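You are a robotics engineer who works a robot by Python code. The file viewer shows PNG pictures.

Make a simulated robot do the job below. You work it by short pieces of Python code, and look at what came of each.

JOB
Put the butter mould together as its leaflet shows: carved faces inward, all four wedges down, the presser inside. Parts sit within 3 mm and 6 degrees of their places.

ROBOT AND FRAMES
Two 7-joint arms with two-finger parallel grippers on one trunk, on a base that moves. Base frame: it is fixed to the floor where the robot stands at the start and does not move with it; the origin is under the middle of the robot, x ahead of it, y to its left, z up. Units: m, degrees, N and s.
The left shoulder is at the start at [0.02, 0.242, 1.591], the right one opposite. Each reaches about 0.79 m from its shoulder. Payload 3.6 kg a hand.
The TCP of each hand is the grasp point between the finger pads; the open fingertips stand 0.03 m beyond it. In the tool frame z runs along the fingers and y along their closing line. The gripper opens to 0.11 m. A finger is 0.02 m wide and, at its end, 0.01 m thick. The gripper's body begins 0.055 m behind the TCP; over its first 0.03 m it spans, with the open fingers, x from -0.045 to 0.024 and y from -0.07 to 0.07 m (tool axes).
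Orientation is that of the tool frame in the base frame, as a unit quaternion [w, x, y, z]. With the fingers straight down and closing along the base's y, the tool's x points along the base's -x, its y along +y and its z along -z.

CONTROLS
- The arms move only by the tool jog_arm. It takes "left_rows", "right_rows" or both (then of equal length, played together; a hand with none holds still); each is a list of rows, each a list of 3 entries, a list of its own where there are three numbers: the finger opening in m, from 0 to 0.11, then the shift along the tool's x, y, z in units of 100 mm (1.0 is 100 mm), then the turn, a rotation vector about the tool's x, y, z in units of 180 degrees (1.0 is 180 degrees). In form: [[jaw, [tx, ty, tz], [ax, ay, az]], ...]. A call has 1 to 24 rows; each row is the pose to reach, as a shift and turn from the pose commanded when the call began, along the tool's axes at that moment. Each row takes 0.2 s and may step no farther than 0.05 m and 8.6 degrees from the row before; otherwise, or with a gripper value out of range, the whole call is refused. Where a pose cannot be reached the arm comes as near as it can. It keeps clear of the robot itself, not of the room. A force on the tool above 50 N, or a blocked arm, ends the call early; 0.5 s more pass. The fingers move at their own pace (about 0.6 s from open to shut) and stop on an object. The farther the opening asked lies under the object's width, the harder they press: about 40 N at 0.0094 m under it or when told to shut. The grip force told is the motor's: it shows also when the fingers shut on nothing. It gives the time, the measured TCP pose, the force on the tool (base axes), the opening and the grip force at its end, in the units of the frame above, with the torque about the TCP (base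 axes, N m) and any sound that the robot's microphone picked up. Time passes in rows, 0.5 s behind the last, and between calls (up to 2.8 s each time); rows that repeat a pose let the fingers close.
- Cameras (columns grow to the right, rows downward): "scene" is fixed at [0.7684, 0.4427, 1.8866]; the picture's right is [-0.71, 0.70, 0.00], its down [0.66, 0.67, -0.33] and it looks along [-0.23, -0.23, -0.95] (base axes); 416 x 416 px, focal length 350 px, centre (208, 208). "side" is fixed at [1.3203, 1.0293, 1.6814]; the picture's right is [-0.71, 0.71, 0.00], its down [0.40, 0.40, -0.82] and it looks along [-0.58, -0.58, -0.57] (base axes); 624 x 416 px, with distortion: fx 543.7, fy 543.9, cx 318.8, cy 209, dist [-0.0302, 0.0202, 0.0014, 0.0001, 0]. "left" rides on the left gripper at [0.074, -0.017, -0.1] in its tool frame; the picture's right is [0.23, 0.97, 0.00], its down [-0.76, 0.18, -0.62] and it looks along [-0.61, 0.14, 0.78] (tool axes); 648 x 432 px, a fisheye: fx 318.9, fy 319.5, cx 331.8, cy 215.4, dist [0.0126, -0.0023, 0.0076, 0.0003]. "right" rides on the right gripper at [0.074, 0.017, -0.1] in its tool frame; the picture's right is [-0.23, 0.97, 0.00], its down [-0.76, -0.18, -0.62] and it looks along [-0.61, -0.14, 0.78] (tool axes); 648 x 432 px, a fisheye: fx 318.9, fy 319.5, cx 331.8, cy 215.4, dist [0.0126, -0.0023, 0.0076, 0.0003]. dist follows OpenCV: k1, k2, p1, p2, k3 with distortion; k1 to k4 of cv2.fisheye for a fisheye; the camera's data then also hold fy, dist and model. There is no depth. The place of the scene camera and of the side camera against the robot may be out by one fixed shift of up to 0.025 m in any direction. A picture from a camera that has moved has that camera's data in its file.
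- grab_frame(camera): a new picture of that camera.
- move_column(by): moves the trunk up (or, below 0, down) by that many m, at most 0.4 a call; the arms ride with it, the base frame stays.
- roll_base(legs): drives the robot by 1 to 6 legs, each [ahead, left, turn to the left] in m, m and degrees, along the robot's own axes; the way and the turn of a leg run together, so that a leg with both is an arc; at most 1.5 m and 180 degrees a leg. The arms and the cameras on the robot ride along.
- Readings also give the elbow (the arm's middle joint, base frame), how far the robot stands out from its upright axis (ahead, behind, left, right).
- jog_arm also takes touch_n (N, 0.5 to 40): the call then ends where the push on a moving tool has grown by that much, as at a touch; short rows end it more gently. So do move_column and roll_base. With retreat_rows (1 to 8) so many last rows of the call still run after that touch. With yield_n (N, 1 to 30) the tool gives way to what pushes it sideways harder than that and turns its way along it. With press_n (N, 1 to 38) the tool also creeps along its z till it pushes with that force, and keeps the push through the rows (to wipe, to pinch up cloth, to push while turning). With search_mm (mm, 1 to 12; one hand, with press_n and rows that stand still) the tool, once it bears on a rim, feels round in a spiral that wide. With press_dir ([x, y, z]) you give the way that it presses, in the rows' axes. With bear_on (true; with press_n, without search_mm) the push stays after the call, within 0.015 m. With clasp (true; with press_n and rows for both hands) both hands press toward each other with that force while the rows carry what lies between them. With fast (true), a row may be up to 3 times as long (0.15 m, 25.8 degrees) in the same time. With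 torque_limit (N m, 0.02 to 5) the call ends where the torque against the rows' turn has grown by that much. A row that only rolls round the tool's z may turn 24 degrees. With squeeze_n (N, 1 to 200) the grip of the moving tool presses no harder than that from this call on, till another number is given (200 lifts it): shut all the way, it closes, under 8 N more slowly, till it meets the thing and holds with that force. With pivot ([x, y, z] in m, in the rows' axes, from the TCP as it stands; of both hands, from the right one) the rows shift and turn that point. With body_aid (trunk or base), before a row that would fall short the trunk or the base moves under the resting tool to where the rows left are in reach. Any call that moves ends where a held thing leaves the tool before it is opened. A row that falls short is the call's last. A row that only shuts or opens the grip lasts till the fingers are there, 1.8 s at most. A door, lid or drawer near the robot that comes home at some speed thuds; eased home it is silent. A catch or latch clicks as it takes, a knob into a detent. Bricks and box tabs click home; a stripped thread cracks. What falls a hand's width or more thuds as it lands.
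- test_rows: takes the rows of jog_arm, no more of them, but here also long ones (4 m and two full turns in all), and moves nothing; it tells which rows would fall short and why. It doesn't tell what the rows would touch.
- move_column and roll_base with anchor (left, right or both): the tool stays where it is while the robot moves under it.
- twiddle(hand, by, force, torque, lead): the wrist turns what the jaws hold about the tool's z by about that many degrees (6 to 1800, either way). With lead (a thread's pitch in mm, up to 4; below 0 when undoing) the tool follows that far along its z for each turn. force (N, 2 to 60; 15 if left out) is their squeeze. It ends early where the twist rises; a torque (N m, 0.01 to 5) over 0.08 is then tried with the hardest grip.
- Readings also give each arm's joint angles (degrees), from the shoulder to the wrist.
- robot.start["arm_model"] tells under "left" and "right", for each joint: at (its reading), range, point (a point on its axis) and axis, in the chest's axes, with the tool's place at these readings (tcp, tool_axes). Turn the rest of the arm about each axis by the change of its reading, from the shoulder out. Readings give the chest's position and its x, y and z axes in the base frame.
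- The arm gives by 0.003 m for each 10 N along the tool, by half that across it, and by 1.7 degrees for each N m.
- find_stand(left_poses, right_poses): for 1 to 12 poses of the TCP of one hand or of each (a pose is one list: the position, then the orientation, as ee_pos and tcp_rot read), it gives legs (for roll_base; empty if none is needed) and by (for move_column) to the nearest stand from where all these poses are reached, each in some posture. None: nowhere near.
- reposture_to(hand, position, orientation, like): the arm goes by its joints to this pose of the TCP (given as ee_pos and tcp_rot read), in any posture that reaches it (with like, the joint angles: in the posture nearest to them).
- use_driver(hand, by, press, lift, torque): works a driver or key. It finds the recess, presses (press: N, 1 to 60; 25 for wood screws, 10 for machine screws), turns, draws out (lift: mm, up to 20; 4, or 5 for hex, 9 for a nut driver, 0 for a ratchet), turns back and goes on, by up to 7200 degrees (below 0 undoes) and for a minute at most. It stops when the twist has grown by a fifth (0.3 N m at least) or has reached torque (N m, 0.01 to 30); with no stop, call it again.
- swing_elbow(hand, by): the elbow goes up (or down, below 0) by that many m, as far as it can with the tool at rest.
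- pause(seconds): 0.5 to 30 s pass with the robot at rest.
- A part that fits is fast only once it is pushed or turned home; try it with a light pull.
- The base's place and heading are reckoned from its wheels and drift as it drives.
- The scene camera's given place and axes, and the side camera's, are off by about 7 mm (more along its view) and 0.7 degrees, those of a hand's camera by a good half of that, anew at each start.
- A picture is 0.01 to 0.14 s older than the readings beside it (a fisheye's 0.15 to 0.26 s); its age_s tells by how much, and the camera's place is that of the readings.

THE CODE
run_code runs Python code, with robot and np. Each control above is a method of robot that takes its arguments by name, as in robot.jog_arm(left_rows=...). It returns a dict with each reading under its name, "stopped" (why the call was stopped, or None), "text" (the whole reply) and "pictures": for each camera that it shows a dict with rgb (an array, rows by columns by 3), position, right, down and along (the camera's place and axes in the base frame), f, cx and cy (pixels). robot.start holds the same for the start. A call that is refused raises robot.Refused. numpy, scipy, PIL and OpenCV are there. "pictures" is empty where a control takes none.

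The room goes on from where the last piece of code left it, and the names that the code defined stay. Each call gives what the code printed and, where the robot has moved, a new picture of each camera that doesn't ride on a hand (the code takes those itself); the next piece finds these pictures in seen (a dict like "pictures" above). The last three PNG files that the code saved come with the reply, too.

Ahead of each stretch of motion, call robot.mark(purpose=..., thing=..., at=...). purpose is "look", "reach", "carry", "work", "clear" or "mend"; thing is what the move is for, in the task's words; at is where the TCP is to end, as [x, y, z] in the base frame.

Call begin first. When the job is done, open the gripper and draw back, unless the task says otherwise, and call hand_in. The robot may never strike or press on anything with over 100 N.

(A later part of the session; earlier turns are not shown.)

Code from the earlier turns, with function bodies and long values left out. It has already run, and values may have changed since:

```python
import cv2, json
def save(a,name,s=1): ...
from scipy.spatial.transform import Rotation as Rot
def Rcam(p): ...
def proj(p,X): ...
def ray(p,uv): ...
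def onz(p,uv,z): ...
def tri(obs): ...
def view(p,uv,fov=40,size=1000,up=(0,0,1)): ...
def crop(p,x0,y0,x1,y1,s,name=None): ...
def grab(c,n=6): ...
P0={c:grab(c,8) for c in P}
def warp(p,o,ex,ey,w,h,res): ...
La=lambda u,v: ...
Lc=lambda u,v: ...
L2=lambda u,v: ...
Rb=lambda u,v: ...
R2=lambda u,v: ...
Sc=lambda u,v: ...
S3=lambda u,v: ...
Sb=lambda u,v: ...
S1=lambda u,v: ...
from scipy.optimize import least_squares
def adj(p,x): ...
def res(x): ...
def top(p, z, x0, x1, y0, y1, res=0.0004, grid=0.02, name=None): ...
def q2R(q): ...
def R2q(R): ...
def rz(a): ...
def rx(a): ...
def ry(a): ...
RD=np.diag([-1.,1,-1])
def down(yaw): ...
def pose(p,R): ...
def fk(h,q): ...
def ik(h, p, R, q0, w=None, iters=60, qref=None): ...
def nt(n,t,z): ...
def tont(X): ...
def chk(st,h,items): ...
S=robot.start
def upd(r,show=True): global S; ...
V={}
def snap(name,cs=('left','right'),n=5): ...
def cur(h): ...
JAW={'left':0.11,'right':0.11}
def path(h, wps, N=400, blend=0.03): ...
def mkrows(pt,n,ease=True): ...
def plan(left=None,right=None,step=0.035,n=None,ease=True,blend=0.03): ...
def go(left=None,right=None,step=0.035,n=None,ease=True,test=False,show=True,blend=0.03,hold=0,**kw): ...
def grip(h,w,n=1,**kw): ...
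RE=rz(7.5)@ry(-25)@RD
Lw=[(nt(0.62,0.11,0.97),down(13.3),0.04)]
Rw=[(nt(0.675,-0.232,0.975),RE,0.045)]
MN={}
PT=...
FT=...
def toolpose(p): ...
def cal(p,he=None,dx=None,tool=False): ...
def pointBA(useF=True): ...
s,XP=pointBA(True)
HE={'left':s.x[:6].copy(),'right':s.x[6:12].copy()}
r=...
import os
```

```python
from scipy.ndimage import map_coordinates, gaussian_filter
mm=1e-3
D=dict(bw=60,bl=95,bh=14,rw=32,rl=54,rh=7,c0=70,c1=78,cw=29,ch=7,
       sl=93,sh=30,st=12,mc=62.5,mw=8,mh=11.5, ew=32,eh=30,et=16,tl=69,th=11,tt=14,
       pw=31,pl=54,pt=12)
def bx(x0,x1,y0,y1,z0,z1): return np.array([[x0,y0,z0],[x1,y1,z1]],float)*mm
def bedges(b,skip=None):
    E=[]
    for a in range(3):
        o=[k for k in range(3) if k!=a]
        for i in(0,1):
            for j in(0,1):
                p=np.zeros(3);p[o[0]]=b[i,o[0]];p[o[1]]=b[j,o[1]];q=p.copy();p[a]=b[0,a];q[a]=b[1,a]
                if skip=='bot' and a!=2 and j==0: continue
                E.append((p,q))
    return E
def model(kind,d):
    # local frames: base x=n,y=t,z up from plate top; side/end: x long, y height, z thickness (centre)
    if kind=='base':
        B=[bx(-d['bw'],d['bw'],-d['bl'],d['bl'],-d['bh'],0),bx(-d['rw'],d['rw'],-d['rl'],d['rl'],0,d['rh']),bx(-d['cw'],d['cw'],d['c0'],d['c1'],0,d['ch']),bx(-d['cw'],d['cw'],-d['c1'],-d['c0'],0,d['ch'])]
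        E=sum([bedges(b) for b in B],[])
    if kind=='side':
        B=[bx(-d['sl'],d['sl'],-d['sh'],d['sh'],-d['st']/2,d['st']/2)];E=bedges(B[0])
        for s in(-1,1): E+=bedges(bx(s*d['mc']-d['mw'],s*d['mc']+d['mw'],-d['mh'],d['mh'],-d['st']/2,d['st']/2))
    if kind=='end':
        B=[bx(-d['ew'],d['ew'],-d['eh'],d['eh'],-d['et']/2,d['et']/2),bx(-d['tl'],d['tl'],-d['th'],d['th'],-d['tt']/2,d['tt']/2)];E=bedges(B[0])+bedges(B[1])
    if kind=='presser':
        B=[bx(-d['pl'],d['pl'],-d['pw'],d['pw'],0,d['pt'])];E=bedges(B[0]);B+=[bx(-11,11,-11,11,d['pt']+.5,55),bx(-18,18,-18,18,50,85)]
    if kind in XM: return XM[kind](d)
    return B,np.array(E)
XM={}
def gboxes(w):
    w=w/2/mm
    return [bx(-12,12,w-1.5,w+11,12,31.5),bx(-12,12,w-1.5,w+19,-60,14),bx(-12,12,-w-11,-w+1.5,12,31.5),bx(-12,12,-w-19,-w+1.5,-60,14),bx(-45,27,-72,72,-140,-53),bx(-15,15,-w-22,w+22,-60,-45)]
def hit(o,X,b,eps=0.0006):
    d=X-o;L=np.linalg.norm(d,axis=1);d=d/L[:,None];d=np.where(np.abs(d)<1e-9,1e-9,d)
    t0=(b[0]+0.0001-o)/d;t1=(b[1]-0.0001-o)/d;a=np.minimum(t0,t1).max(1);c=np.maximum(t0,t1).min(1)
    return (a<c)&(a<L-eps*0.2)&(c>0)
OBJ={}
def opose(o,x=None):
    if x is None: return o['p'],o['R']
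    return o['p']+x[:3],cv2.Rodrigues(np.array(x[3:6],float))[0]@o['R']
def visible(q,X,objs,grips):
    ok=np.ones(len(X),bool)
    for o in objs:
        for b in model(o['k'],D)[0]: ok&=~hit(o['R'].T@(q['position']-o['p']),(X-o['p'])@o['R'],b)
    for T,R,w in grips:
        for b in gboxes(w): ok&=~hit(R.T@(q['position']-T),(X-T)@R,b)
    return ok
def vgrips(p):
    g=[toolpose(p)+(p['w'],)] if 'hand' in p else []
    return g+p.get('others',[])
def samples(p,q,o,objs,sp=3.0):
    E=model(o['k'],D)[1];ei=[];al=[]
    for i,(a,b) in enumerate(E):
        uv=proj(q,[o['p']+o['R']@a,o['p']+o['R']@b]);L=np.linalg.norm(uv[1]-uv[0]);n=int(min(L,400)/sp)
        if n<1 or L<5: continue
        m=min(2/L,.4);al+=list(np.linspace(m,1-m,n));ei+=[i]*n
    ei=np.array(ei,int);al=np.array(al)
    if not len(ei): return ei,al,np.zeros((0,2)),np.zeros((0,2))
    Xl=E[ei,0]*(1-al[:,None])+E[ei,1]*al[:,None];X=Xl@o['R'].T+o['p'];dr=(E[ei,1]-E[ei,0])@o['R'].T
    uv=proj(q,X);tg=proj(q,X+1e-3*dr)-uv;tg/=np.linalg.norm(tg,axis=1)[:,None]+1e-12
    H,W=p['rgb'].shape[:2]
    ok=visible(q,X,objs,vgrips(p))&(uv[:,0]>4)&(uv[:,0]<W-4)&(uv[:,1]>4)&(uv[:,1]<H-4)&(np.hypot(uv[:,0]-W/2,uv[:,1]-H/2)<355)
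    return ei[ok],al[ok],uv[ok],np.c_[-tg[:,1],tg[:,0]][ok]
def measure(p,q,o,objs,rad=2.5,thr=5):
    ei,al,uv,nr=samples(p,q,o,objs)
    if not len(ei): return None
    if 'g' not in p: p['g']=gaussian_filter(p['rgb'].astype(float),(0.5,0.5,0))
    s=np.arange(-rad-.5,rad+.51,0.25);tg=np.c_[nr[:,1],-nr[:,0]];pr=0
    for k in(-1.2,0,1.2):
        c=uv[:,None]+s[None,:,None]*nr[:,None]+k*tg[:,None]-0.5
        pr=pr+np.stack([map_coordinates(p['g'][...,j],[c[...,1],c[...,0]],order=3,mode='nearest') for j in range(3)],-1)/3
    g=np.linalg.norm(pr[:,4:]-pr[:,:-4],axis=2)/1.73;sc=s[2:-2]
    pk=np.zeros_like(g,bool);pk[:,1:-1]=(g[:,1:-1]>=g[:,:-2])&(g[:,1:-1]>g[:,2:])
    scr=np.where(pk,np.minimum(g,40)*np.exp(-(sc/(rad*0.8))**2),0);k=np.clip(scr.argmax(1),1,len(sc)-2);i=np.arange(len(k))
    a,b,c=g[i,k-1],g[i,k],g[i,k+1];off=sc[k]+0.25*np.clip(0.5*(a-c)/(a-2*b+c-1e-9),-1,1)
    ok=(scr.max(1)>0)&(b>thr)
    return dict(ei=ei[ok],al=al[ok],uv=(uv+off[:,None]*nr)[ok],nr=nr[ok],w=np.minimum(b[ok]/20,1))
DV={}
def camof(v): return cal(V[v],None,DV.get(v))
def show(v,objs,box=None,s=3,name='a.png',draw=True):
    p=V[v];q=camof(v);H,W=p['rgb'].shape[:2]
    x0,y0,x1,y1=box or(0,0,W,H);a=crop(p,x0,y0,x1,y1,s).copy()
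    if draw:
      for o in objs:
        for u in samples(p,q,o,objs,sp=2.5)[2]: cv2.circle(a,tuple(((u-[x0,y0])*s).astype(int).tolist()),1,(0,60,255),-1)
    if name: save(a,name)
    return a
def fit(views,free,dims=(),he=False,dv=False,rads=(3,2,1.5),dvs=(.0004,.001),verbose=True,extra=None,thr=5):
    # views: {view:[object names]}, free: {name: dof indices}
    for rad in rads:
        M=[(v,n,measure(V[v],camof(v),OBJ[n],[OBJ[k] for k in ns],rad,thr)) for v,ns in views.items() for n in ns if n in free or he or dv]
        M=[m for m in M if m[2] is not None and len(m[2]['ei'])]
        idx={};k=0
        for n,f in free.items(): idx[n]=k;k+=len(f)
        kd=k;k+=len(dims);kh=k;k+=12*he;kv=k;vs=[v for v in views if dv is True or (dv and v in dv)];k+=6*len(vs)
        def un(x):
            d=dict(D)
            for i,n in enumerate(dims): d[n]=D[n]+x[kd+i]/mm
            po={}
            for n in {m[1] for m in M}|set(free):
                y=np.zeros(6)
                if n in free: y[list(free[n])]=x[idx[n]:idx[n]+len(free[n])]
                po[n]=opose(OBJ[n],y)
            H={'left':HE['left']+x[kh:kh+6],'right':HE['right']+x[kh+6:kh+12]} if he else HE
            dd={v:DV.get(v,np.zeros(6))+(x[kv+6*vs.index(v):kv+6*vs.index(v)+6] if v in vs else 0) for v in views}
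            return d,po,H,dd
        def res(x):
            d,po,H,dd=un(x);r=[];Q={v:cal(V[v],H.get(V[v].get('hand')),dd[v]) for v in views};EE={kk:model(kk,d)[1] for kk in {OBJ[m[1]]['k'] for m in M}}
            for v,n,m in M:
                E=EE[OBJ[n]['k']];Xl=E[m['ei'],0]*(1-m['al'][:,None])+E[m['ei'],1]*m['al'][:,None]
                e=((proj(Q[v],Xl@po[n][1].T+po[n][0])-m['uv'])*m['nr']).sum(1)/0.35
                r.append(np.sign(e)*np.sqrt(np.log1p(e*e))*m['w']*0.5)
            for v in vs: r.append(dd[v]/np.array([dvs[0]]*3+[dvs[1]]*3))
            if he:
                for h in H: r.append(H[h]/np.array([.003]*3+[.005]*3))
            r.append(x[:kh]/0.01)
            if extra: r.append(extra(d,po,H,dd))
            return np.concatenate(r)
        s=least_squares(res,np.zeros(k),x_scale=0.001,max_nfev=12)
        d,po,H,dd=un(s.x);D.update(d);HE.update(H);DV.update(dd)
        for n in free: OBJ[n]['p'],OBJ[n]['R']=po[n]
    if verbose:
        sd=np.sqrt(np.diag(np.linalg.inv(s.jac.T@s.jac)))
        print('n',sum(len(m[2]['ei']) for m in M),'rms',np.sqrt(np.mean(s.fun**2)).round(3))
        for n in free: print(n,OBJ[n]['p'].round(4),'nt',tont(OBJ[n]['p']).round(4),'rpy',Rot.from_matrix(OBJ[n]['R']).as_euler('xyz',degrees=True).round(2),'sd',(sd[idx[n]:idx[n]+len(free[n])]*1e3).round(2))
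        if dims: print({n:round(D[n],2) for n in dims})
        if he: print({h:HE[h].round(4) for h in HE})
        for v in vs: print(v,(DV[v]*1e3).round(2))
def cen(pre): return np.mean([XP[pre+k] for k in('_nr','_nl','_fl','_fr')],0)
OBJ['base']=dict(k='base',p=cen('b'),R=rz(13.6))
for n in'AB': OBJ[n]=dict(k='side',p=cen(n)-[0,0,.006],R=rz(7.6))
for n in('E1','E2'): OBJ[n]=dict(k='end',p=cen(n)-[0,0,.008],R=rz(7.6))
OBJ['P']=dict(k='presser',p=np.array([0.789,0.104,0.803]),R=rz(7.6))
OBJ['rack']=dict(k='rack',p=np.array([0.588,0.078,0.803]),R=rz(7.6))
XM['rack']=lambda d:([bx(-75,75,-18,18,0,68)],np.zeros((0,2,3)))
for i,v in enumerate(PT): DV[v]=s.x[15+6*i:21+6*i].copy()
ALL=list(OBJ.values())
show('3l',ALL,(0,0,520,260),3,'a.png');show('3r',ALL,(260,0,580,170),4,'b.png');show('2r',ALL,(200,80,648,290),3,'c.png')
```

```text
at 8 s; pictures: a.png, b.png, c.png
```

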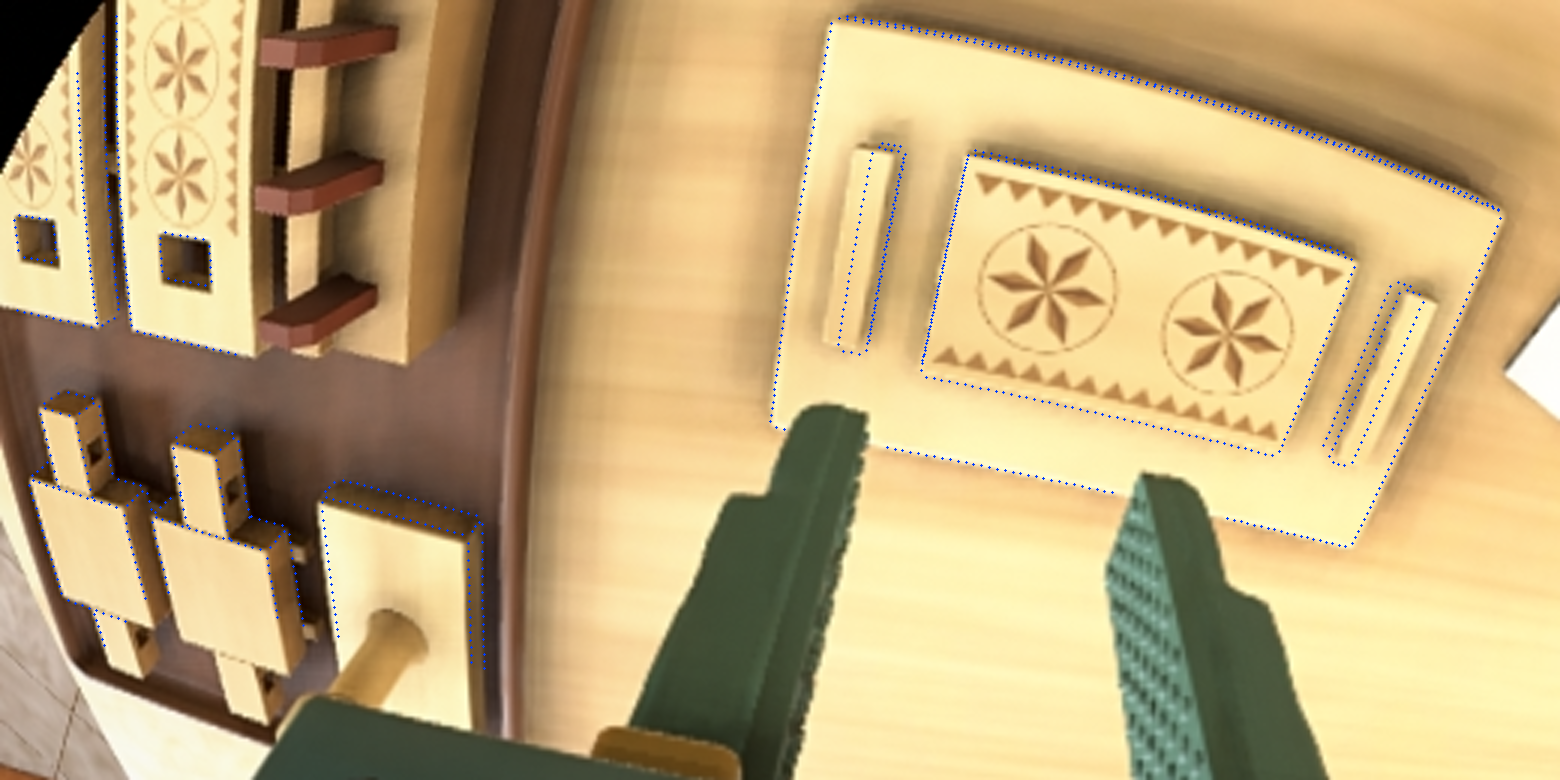

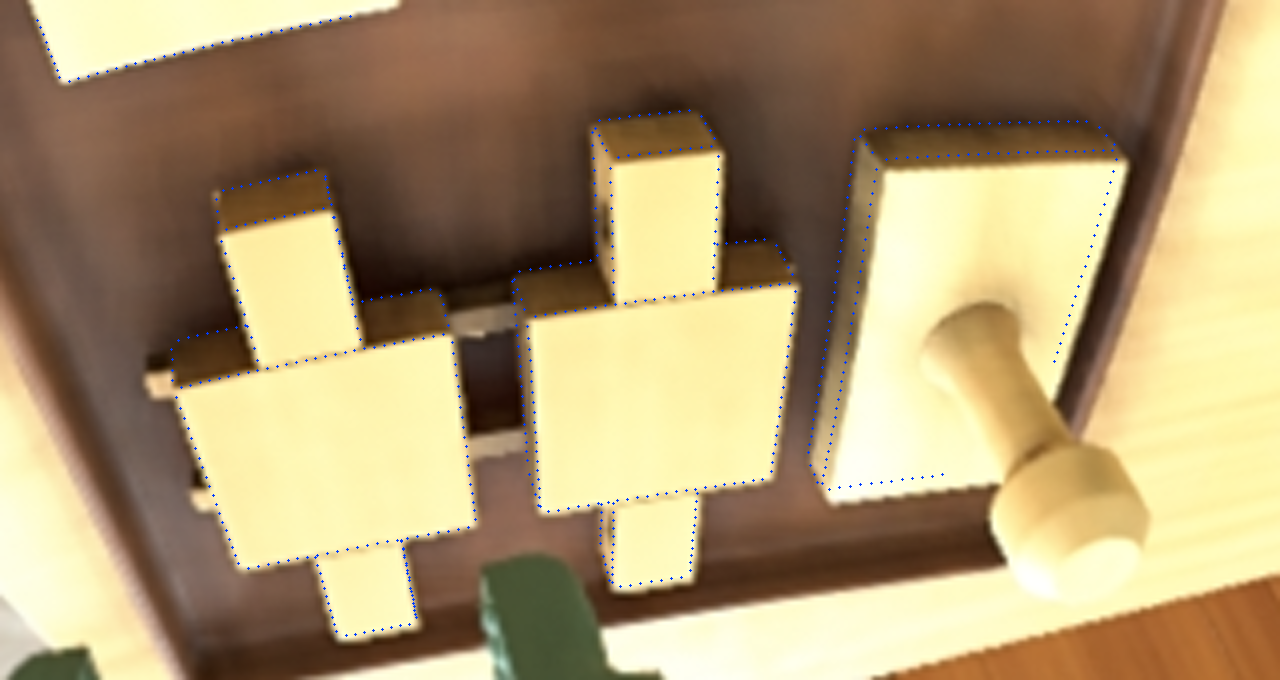

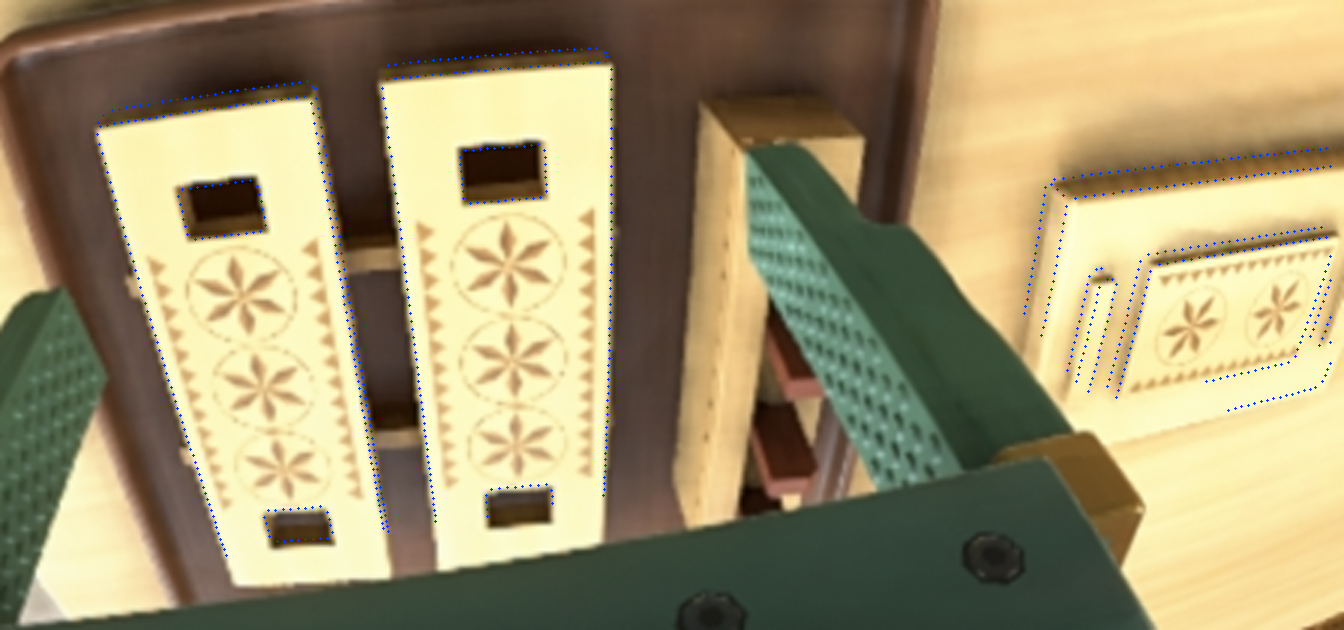

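```python
def gboxes(w):
    w=w/2/mm
    return [bx(-11.5,11.5,w-1,w+11,12,31),bx(-11.5,11.5,w-1,w+17,-60,14),bx(-11.5,11.5,-w-11,-w+1,12,31),bx(-11.5,11.5,-w-17,-w+1,-60,14),bx(-45,22.5,-70,70,-140,-56),bx(-13,13,-w-22,w+22,-60,-48)]
D.update(c0=74,c1=82,bh=12,rh=6,ch=6,mw=8.5,mh=12,st=11)
OBJ['P']['p']+=[0.002,0.002,0.0]
def fingres(H):
    r=[]
    for h in H:
        q=cal(V['1'+h[0]],H[h],tool=True)
        r.append(((proj(q,[[sx*(0.0095),sy*(w/2+0.0005),0.03] for w,sx,sy,uv in FT[h]])-np.array([f[3] for f in FT[h]])/2)/1.5).ravel())
    return np.concatenate(r)
names=['base','A','B','E1','E2','P','rack']
views={v:names for v in['1l','1r','2l','2r','3l','3r']}
ex=lambda d,po,H,dd:np.r_[fingres(H),(po['A'][0][2]-po['B'][0][2])/1e-4,(po['E1'][0][2]-po['E2'][0][2])/1e-4]
import time;t0=time.time()
fit(views,{n:(0,1,2,5) for n in names[:-1]},dims=list(D),he=True,dv=True,rads=(4,3,2,1.5),extra=ex,dvs=(.0006,.002))
print(time.time()-t0)
show('3l',ALL,(0,0,520,260),3,'a.png');show('3r',ALL,(260,0,580,170),4,'b.png');show('2r',ALL,(200,80,648,290),3,'c.png')
```

```text
n 4609 rms 0.343
base [0.5692 0.2913 0.8137] nt [0.6209 0.1525 0.8137] rpy [ 0.    0.   13.66] sd [0.6  0.5  0.89 1.61]
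A [ 0.6124 -0.0793  0.8179] nt [ 0.5777 -0.218   0.8179] rpy [0.   0.   7.57] sd [0.67 0.49 0.85 1.75]
B [ 0.6001 -0.0021  0.8179] nt [ 0.5835 -0.1401  0.8179] rpy [0.   0.   7.61] sd [0.62 0.4  0.85 1.82]
E1 [ 0.8093 -0.053   0.8198] nt [ 0.7754 -0.2377  0.8198] rpy [0.   0.   7.59] sd [0.97 0.59 0.85 2.21]
E2 [0.7991 0.0225 0.8198] nt [ 0.7828 -0.1619  0.8198] rpy [0.   0.   7.69] sd [0.91 0.53 0.84 2.31]
P [0.7882 0.1038 0.805 ] nt [ 0.791  -0.0803  0.805 ] rpy [0.   0.   7.64] sd [0.91 0.52 0.92 2.93]
{'bw': np.float64(59.83), 'bl': np.float64(94.77), 'bh': np.float64(12.45), 'rw': np.float64(29.92), 'rl': np.float64(54.52), 'rh': np.float64(3.26), 'c0': np.float64(72.31), 'c1': np.float64(82.25), 'cw': np.float64(27.09), 'ch': np.float64(5.05), 'sl': np.float64(92.31), 'sh': np.float64(30.14), 'st': np.float64(10.96), 'mc': np.float64(63.21), 'mw': np.float64(8.73), 'mh': np.float64(11.58), 'ew': np.float64(31.86), 'eh': np.float64(30.05), 'et': np.float64(15.35), 'tl': np.float64(68.28), 'th': np.float64(11.22), 'tt': np.float64(15.53), 'pw': np.float64(30.96), 'pl': np.float64(54.1), 'pt': np.float64(14.29)}
{'left': array([-0.0024,  0.0005,  0.0033,  0.005 , -0.0061, -0.0053]), 'right': array([-0.0008, -0.0019,  0.0006,  0.0024,  0.0027, -0.0107])}
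1l [ 0.96  0.69 -0.52  2.63  0.55  2.35]
1r [ 0.78  0.11 -0.34  0.95 -0.22  1.36]
2l [-0.71  0.07  0.86 -2.58 -1.93 -0.15]
2r [-0.54 -0.01 -0.15 -1.46 -0.02  1.06]
3l [-0.05 -0.11  0.16 -0.42  0.29 -1.07]
3r [-0.44 -0.75 -0.    0.13  0.81 -0.61]
81.62851810455322
at 8 s; pictures: a.png, b.png, c.png
```

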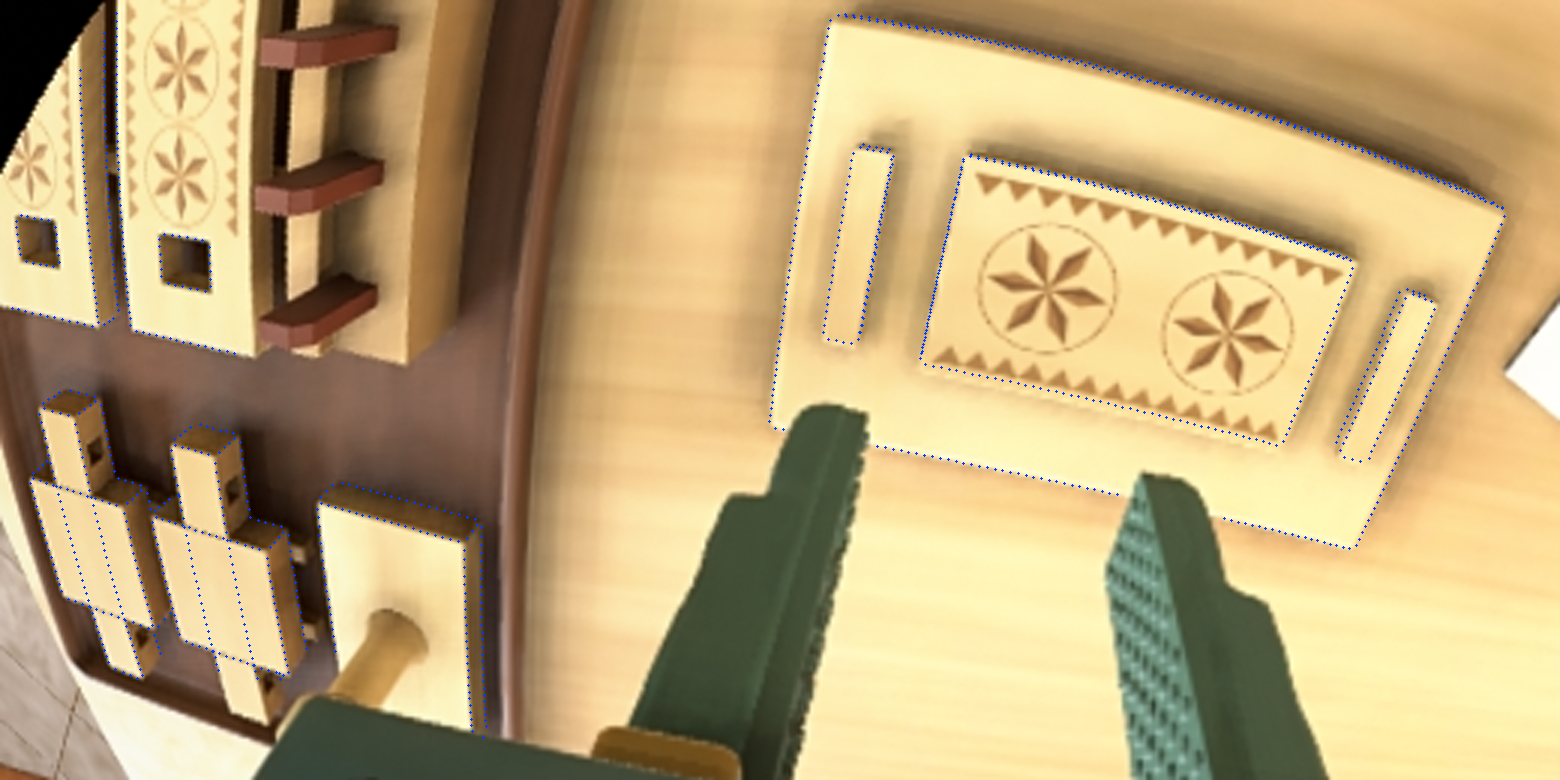

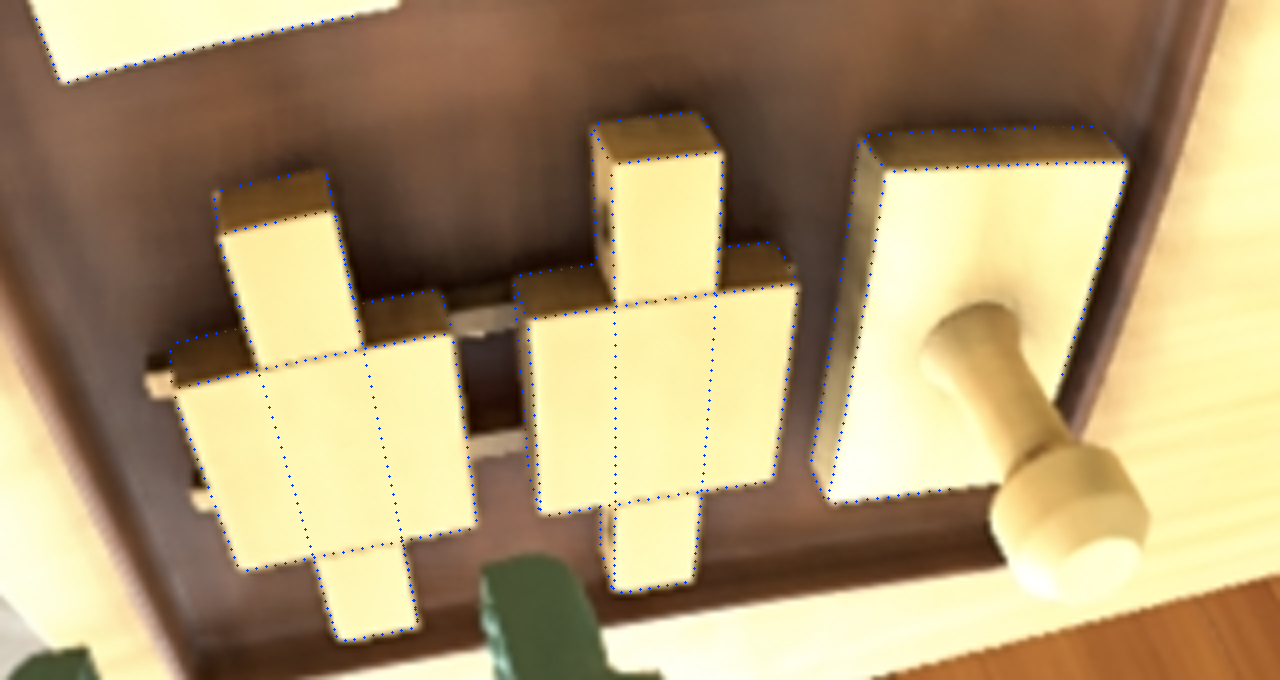

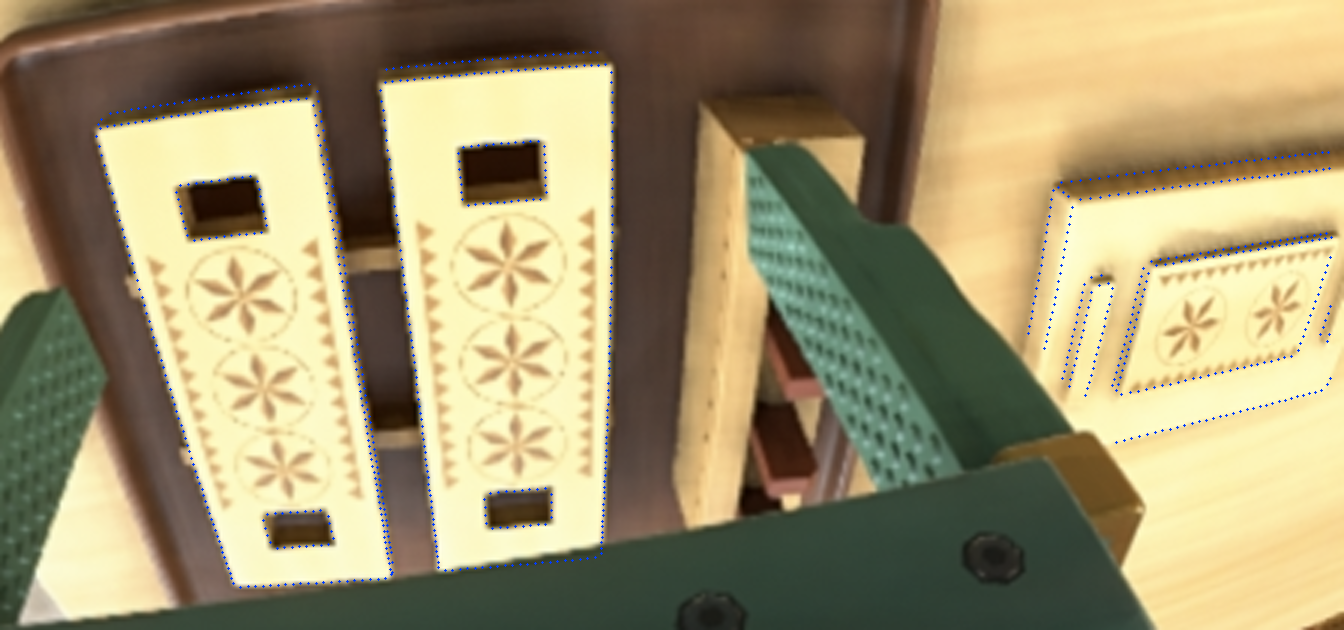

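```python
LOG=[]
def campose(h):
    p=dict(robot.grab_frame(camera=h)['pictures'][h]);p['hand']=h;return toolpose(p)
def cur(h):
    if '_c'+h not in S:
        S['_c'+h]=campose(h);T,R=S['_c'+h];LOG.append((h,R.T@(np.array(S[h+'_ee_pos'])-T)))
    return S['_c'+h]
def snap(name,cs=('left','right'),n=4):
    for c in cs:
        p=grab(c,n)
        if c in('left','right'):
            p['hand']=c;p['w']=S[c+'_width'];o='left' if c=='right' else 'right';p['others']=[cur(o)+(S[o+'_width'],)]
        V[name+{'left':'l','right':'r','scene':'c','side':'s'}[c]]=p
robot.mark(purpose='reach',thing='end board',at=[0.711,-0.069,0.875])
upd(robot.move_column(by=-0.10,anchor='left'))
snap('4')
show('4r',ALL,s=2,name='r.png');show('4l',ALL,s=2,name='l.png')
```

```text
t 9.3 stopped: None
left [0.5766, 0.2502, 0.9706] [-0.001, -0.113, 0.994, 0.001] F [-0.4, 0.0, 0.0] T [-0.01, 0.02, -0.02] w 0.0401 g 0.0 q [27.5, -11.2, -0.9, 82.7, 42.8, -138.9, 54.7] el [0.338 0.125 1.098]
right [0.7105, -0.0694, 0.9155] [0.215, -0.066, 0.974, 0.014] F [-1.2, 0.2, 0.3] T [-0.01, 0.0, -0.01] w 0.0451 g 0.2 q [25.9, 11.3, -29.9, 79.3, 33.2, -88.4, 59.8] el [ 0.331 -0.344  1.093]
chest [0.171, -0.0195, 1.3625] [0.1563, -0.0186, 13.5] []
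at 9 s; pictures: scene, side, r.png, l.png
```

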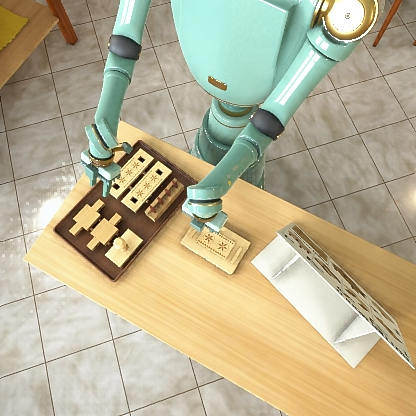

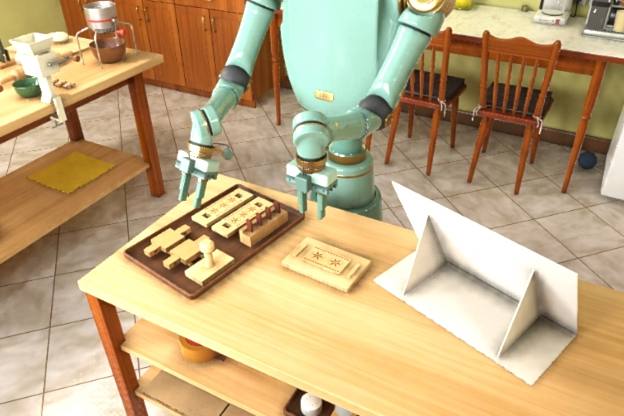

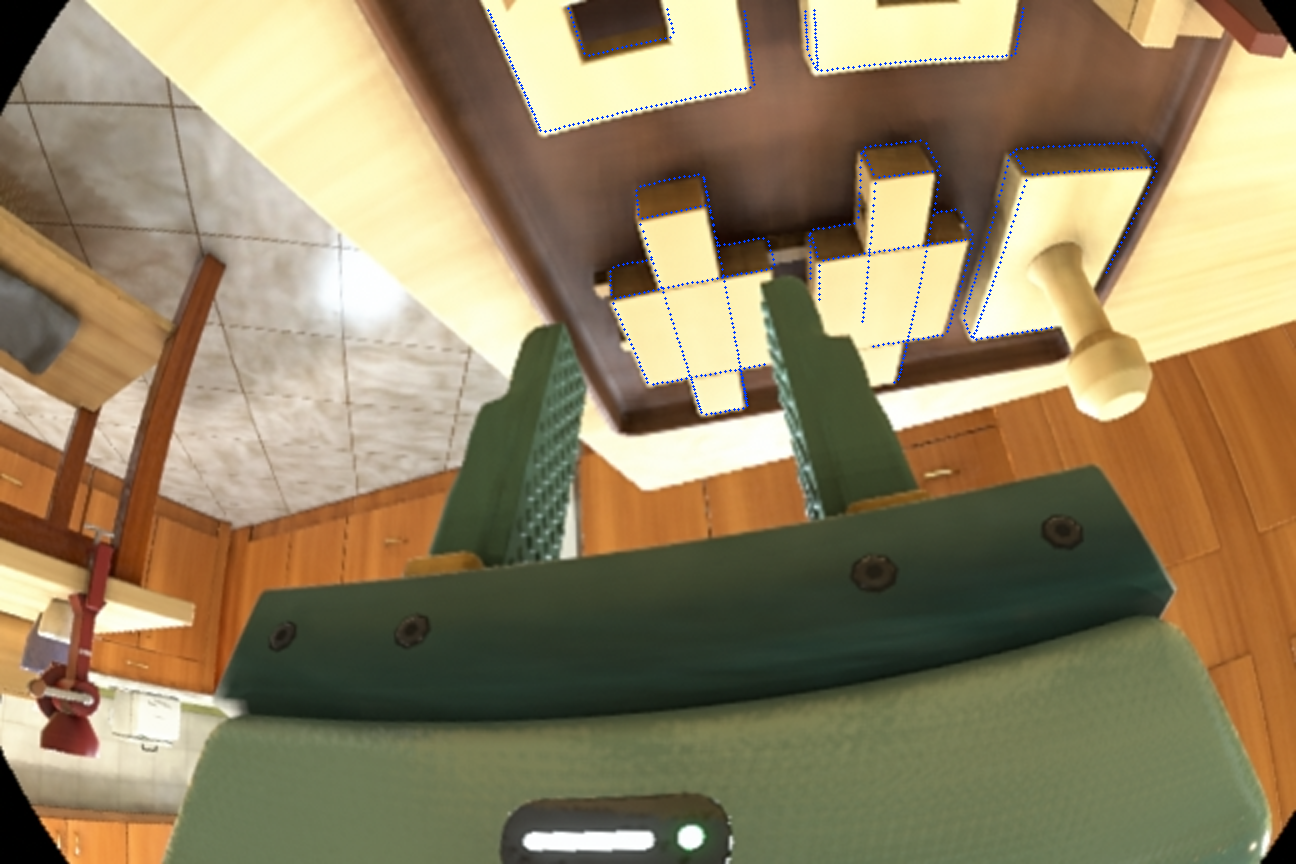

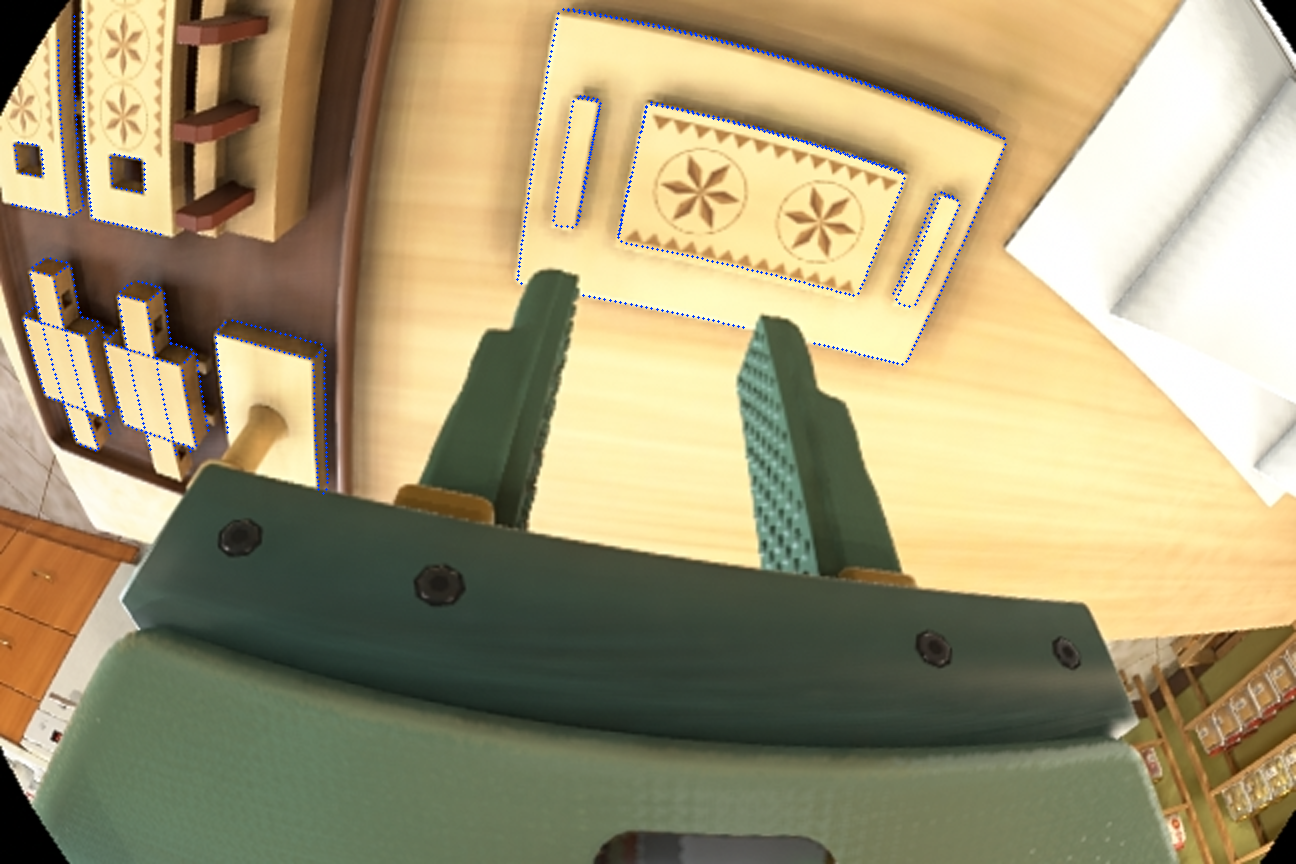

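```python
print(S['text'])
D.update(et=16,tt=15.4,rw=31.5,rl=54.5,rh=5,ch=5,st=12)
def endmodel(d):
    B=[bx(-d['ew'],d['ew'],-d['eh'],d['eh'],-d['et']/2,d['et']/2),bx(-d['tl'],-d['ew'],-d['th'],d['th'],-d['tt']/2,d['tt']/2),bx(d['ew'],d['tl'],-d['th'],d['th'],-d['tt']/2,d['tt']/2)]
    return B,np.array(bedges(B[0])+[e for b in B[1:] for e in bedges(b) if not(abs(abs(e[0][0])-d['ew']*mm)<1e-6 and abs(e[0][0]-e[1][0])<1e-9)])
XM['end']=endmodel
import copy
keep=copy.deepcopy(OBJ)
fit({'4r':names,'3r':names},{'E1':(0,1,2,5),'E2':(0,1,2,5)},rads=(2.5,1.5))
def Egrasp(n,tilt=25):
    o=OBJ[n];R=o['R']@ry(-tilt)@RD;tip=o['p']+o['R']@np.array([-0.047,0,-0.006]);return tip-0.03*R[:,2],R
for n in('E1','E2'):
    p,R=Egrasp(n);print(p);go(right=[(p-0.03*R[:,2],R),(p,R)],test=True)
```

```text
time_s: 9.3
left_ee_pos: [0.5766, 0.2502, 0.9706]
left_tcp_rot: [-0.001, -0.113, 0.994, 0.001]
left_contact_force: [-0.4, 0.0, 0.0]
left_ft_torque: [-0.01, 0.02, -0.02]
left_width: 0.0401
left_grip_force: 0.0
left_joint angles: [27.5, -11.2, -0.9, 82.7, 42.8, -138.9, 54.7]
left_elbow: [0.3005, 0.1995, 1.0985]
left hand out of reach, approached as far as the arm can: row 1
right_ee_pos: [0.7105, -0.0694, 0.9155]
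right_tcp_rot: [0.215, -0.066, 0.974, 0.014]
right_contact_force: [-1.2, 0.2, 0.3]
right_ft_torque: [-0.01, 0.0, -0.01]
right_width: 0.0451
right_grip_force: 0.2
right_joint angles: [25.9, 11.3, -29.9, 79.3, 33.2, -88.4, 59.8]
right_elbow: [0.4016, -0.2587, 1.0927]
trunk travel left (down, up): [-0.475, 0.288]
robot x, y, heading: [0.1563, -0.0186, 13.5]
stands out: [0.549, 0.318, 0.304, 0.36]
chest position: [0.171, -0.0195, 1.3625]
chest axes: [[0.9704, 0.2386, -0.0367], [-0.2388, 0.9711, 0.0], [0.0356, 0.0088, 0.9993]]
n 562 rms 0.397
E1 [ 0.8089 -0.053   0.8204] nt [ 0.775  -0.2377  0.8204] rpy [0.   0.   7.53] sd [0.33 0.08 0.31 1.64]
E2 [0.7993 0.0225 0.8197] nt [ 0.7831 -0.162   0.8197] rpy [0.   0.   7.66] sd [0.32 0.16 0.35 1.94]
[ 0.74972059 -0.0608521   0.84163868]
3 every row is in reach
[0.74016282 0.01458261 0.84085201]
5 every row is in reach
at 9 s; pictures: scene, side
```

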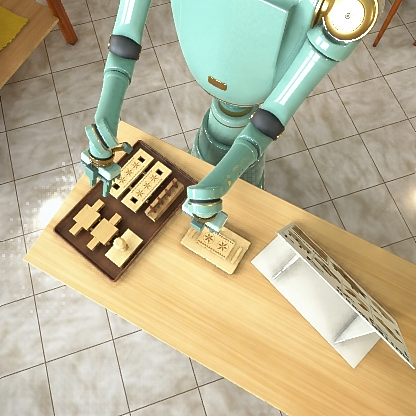

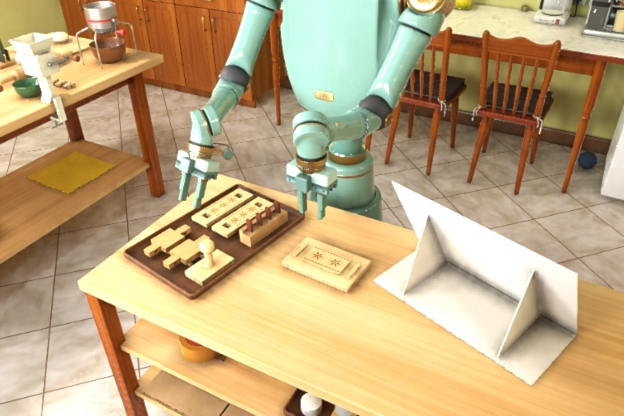

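```python
p,R=Egrasp('E1')
robot.mark(purpose='reach',thing='end board',at=p.tolist())
go(right=[(p-0.03*R[:,2],R,0.04),(p,R,0.036)],step=0.022)
print(cur('right')[0]-p,Rot.from_matrix(cur('right')[1]@R.T).as_rotvec(degrees=True))
snap('5',('right',))
show('5r',ALL,(200,40,520,280),s=4,name='r.png')
```

```text
t 10.9 stopped: None
left [0.5781, 0.249, 0.9686] [-0.002, -0.113, 0.994, 0.002] F [0.9, 0.4, -0.8] T [0.01, -0.01, 0.03] w 0.0401 g 0.2 q [27.5, -11.1, -0.9, 82.5, 42.8, -138.7, 54.6] el [0.337 0.126 1.097]
right [0.7476, -0.061, 0.8406] [0.216, -0.064, 0.974, 0.015] F [-0.4, 0.8, -0.2] T [0.01, -0.01, 0.01] w 0.0359 g 0.0 q [35.8, 6.0, -35.0, 47.4, 26.6, -62.2, 50.4] el [ 0.376 -0.313  1.115]
chest [0.1712, -0.0194, 1.3625] [0.1563, -0.0187, 13.5] []
[-0.00141256 -0.00187021 -0.0009364 ] [0.05231735 0.04241595 0.02520744]
at 11 s; pictures: scene, side, r.png
```

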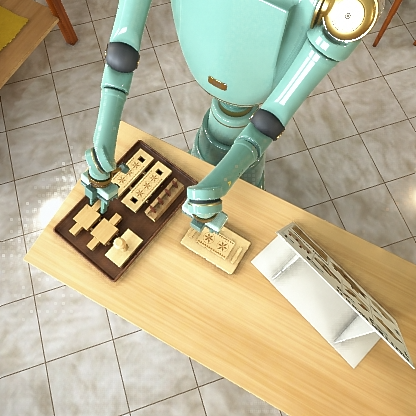

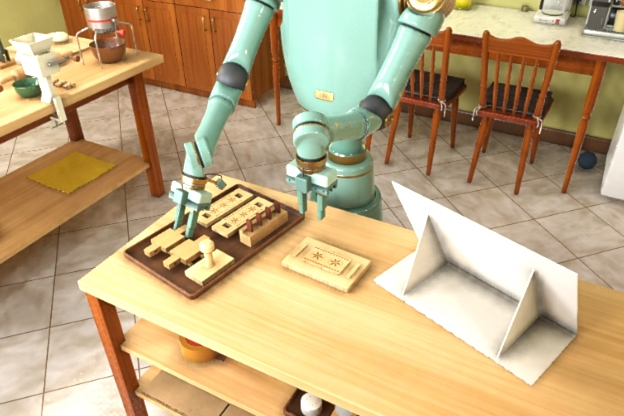

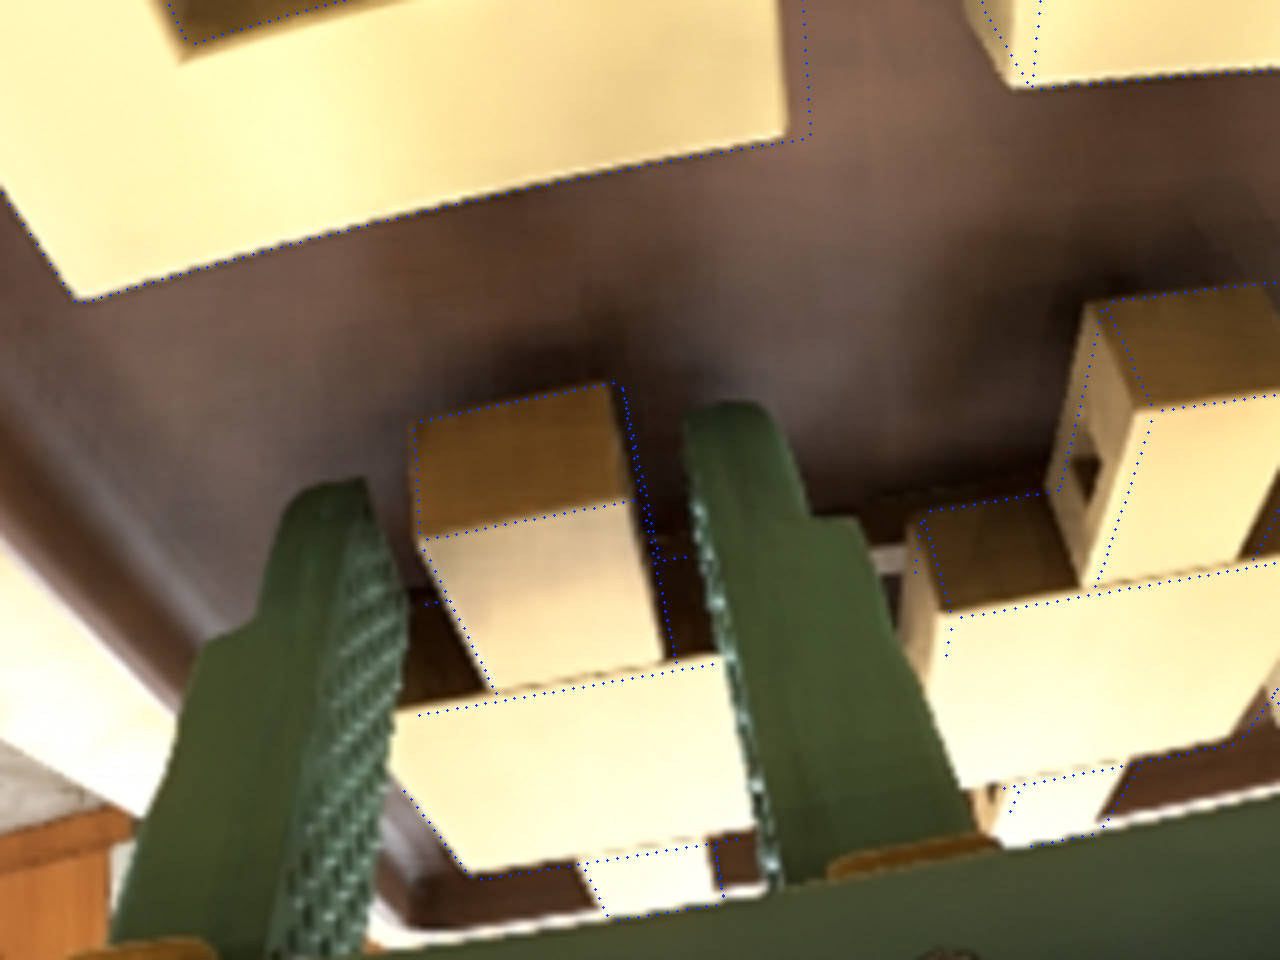

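```python
print([(h[0],(d*1e3).round(1).tolist()) for h,d in LOG])
def fkw(h):
    t,R,_,_=fk(h,S[h+'_joint angles']);C=np.array(S['chest axes']).T;return np.array(S['chest position'])+C@t,C@R
print(fkw('right')[0],fkw('left')[0],campose('left')[0])
EST={};VAR={}
def meas(h):
    T,R=campose(h);R2=q2R(S[h+'_tcp_rot'])
    return (T+np.array(S[h+'_ee_pos']))/2,Rot.from_matrix([R,R2]).mean().as_matrix()
def kf(h,rows=None,reset=False,q=0.2):
    T,R=meas(h)
    if reset or h not in EST: EST[h]=(T,R);VAR[h]=0.3;return
    p0,R0=EST[h]
    if rows is not None:
        p0=p0+R0@np.array(rows[-1][1])/10;R0=R0@Rot.from_rotvec(np.array(rows[-1][2])*np.pi).as_matrix();VAR[h]+=q*q
    else: VAR[h]+=0.01
    inn=T-p0;ri=Rot.from_matrix(R@R0.T).as_rotvec()
    if np.linalg.norm(inn)>0.0028 or np.linalg.norm(ri)>0.012:
        print('  !',h,'off the aim by',(inn*1e3).round(1),np.degrees(ri).round(2));EST[h]=(T,R);VAR[h]=0.3;return
    k=VAR[h]/(VAR[h]+0.3);VAR[h]*=1-k
    EST[h]=(p0+k*inn,Rot.from_rotvec(max(k,0.4)*ri).as_matrix()@R0);LOG.append((h,inn))
def cur(h): return EST[h]
def upd(r,show=True):
    global S
    S=r
    if show:
        extra=[l for l in r['text'].split('\n') if not l.startswith(('time_s','left_','right_','trunk travel','robot x','stands','chest'))]
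        print('t',r['time_s'],'stopped:',r['stopped'],extra,'chest z',r['chest position'][2])
        for h in('left','right'):
            print(' ',h[0],'nt',tont(np.array(r[h+'_ee_pos'])).round(4),'F',r[h+'_contact_force'],'T',r[h+'_ft_torque'],'w',r[h+'_width'],'g',r[h+'_grip_force'],'q',np.round(r[h+'_joint angles']).astype(int).tolist(),'el',tont(np.array(r[h+'_elbow'])).round(3))
    return r
def jog(rows,show=True,**kw):
    r=robot.jog_arm(**rows,**kw);upd(r,show)
    for h in('left','right'):
        rw=rows.get(h+'_rows')
        if rw: JAW[h]=rw[-1][0]
        kf(h,rw,reset=bool(rw) and(r['stopped'] is not None or any(k in kw for k in('yield_n','press_n'))))
    return r
def go(left=None,right=None,step=0.035,n=None,ease=True,test=False,show=True,blend=0.03,hold=0,**kw):
    rows=plan(left,right,step,n,ease,blend)
    if test:
        print(len(list(rows.values())[0]),robot.test_rows(**rows)['text']);return
    for k in rows: rows[k]=rows[k]+[rows[k][-1]]*hold
    return jog(rows,show,**kw)
def grip(h,w,n=1,**kw): return jog({h+'_rows':[[w,[0,0,0],[0,0,0]]]*n},**kw)
def setcam(p,T,Rt):
    t,R=MN[p['hand']];p['position']=T+Rt@t;p['right'],p['down'],p['along']=(Rt@R).T
def snap(name,cs=('left','right'),n=4):
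    for c in cs:
        p=grab(c,n)
        if c in('left','right'):
            p['hand']=c;p['w']=S[c+'_width'];o='left' if c=='right' else 'right';p['others']=[cur(o)+(S[o+'_width'],)];setcam(p,*cur(c))
        V[name+{'left':'l','right':'r','scene':'c','side':'s'}[c]]=p
for h in('left','right'): kf(h,reset=True)
robot.mark(purpose='reach',thing='end board',at=p.tolist())
grip('right',0.0)
snap('6',('right',))
fit({'6r':names},{},dv=True,dvs=(.001,.002),rads=(4,2.5,1.5))
show('6r',ALL,(200,40,520,280),s=4,name='r.png')
```

```text
[('r', [0.8, 0.6, -1.1]), ('l', [1.2, 0.0, 0.2]), ('r', [0.5, 1.8, -0.1]), ('l', [0.1, -0.8, -0.0])]
[ 0.74728929 -0.06233158  0.84215048] [0.57788417 0.24962618 0.97071429] [0.57805068 0.24979338 0.9685796 ]
t 11.5 stopped: None ["right joints allow a turn about the tool's z of: [150.0, -250.0]"] chest z 1.3625
  l nt [0.6197 0.1092 0.9687] F [-0.4, -0.9, 0.5] T [0.0, 0.0, 0.0] w 0.0401 g 0.1 q [28, -11, -1, 82, 43, -139, 55] el [0.337 0.126 1.097]
  r nt [ 0.7136 -0.2318  0.8401] F [-0.5, 0.2, -0.7] T [0.02, 0.03, 0.0] w 0.0213 g 39.7 q [36, 6, -35, 47, 27, -62, 50] el [ 0.376 -0.313  1.115]
n 614 rms 0.381
6r [-0.9   0.19  0.91  1.46  0.02  0.47]
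at 12 s; pictures: scene, side, r.png
```

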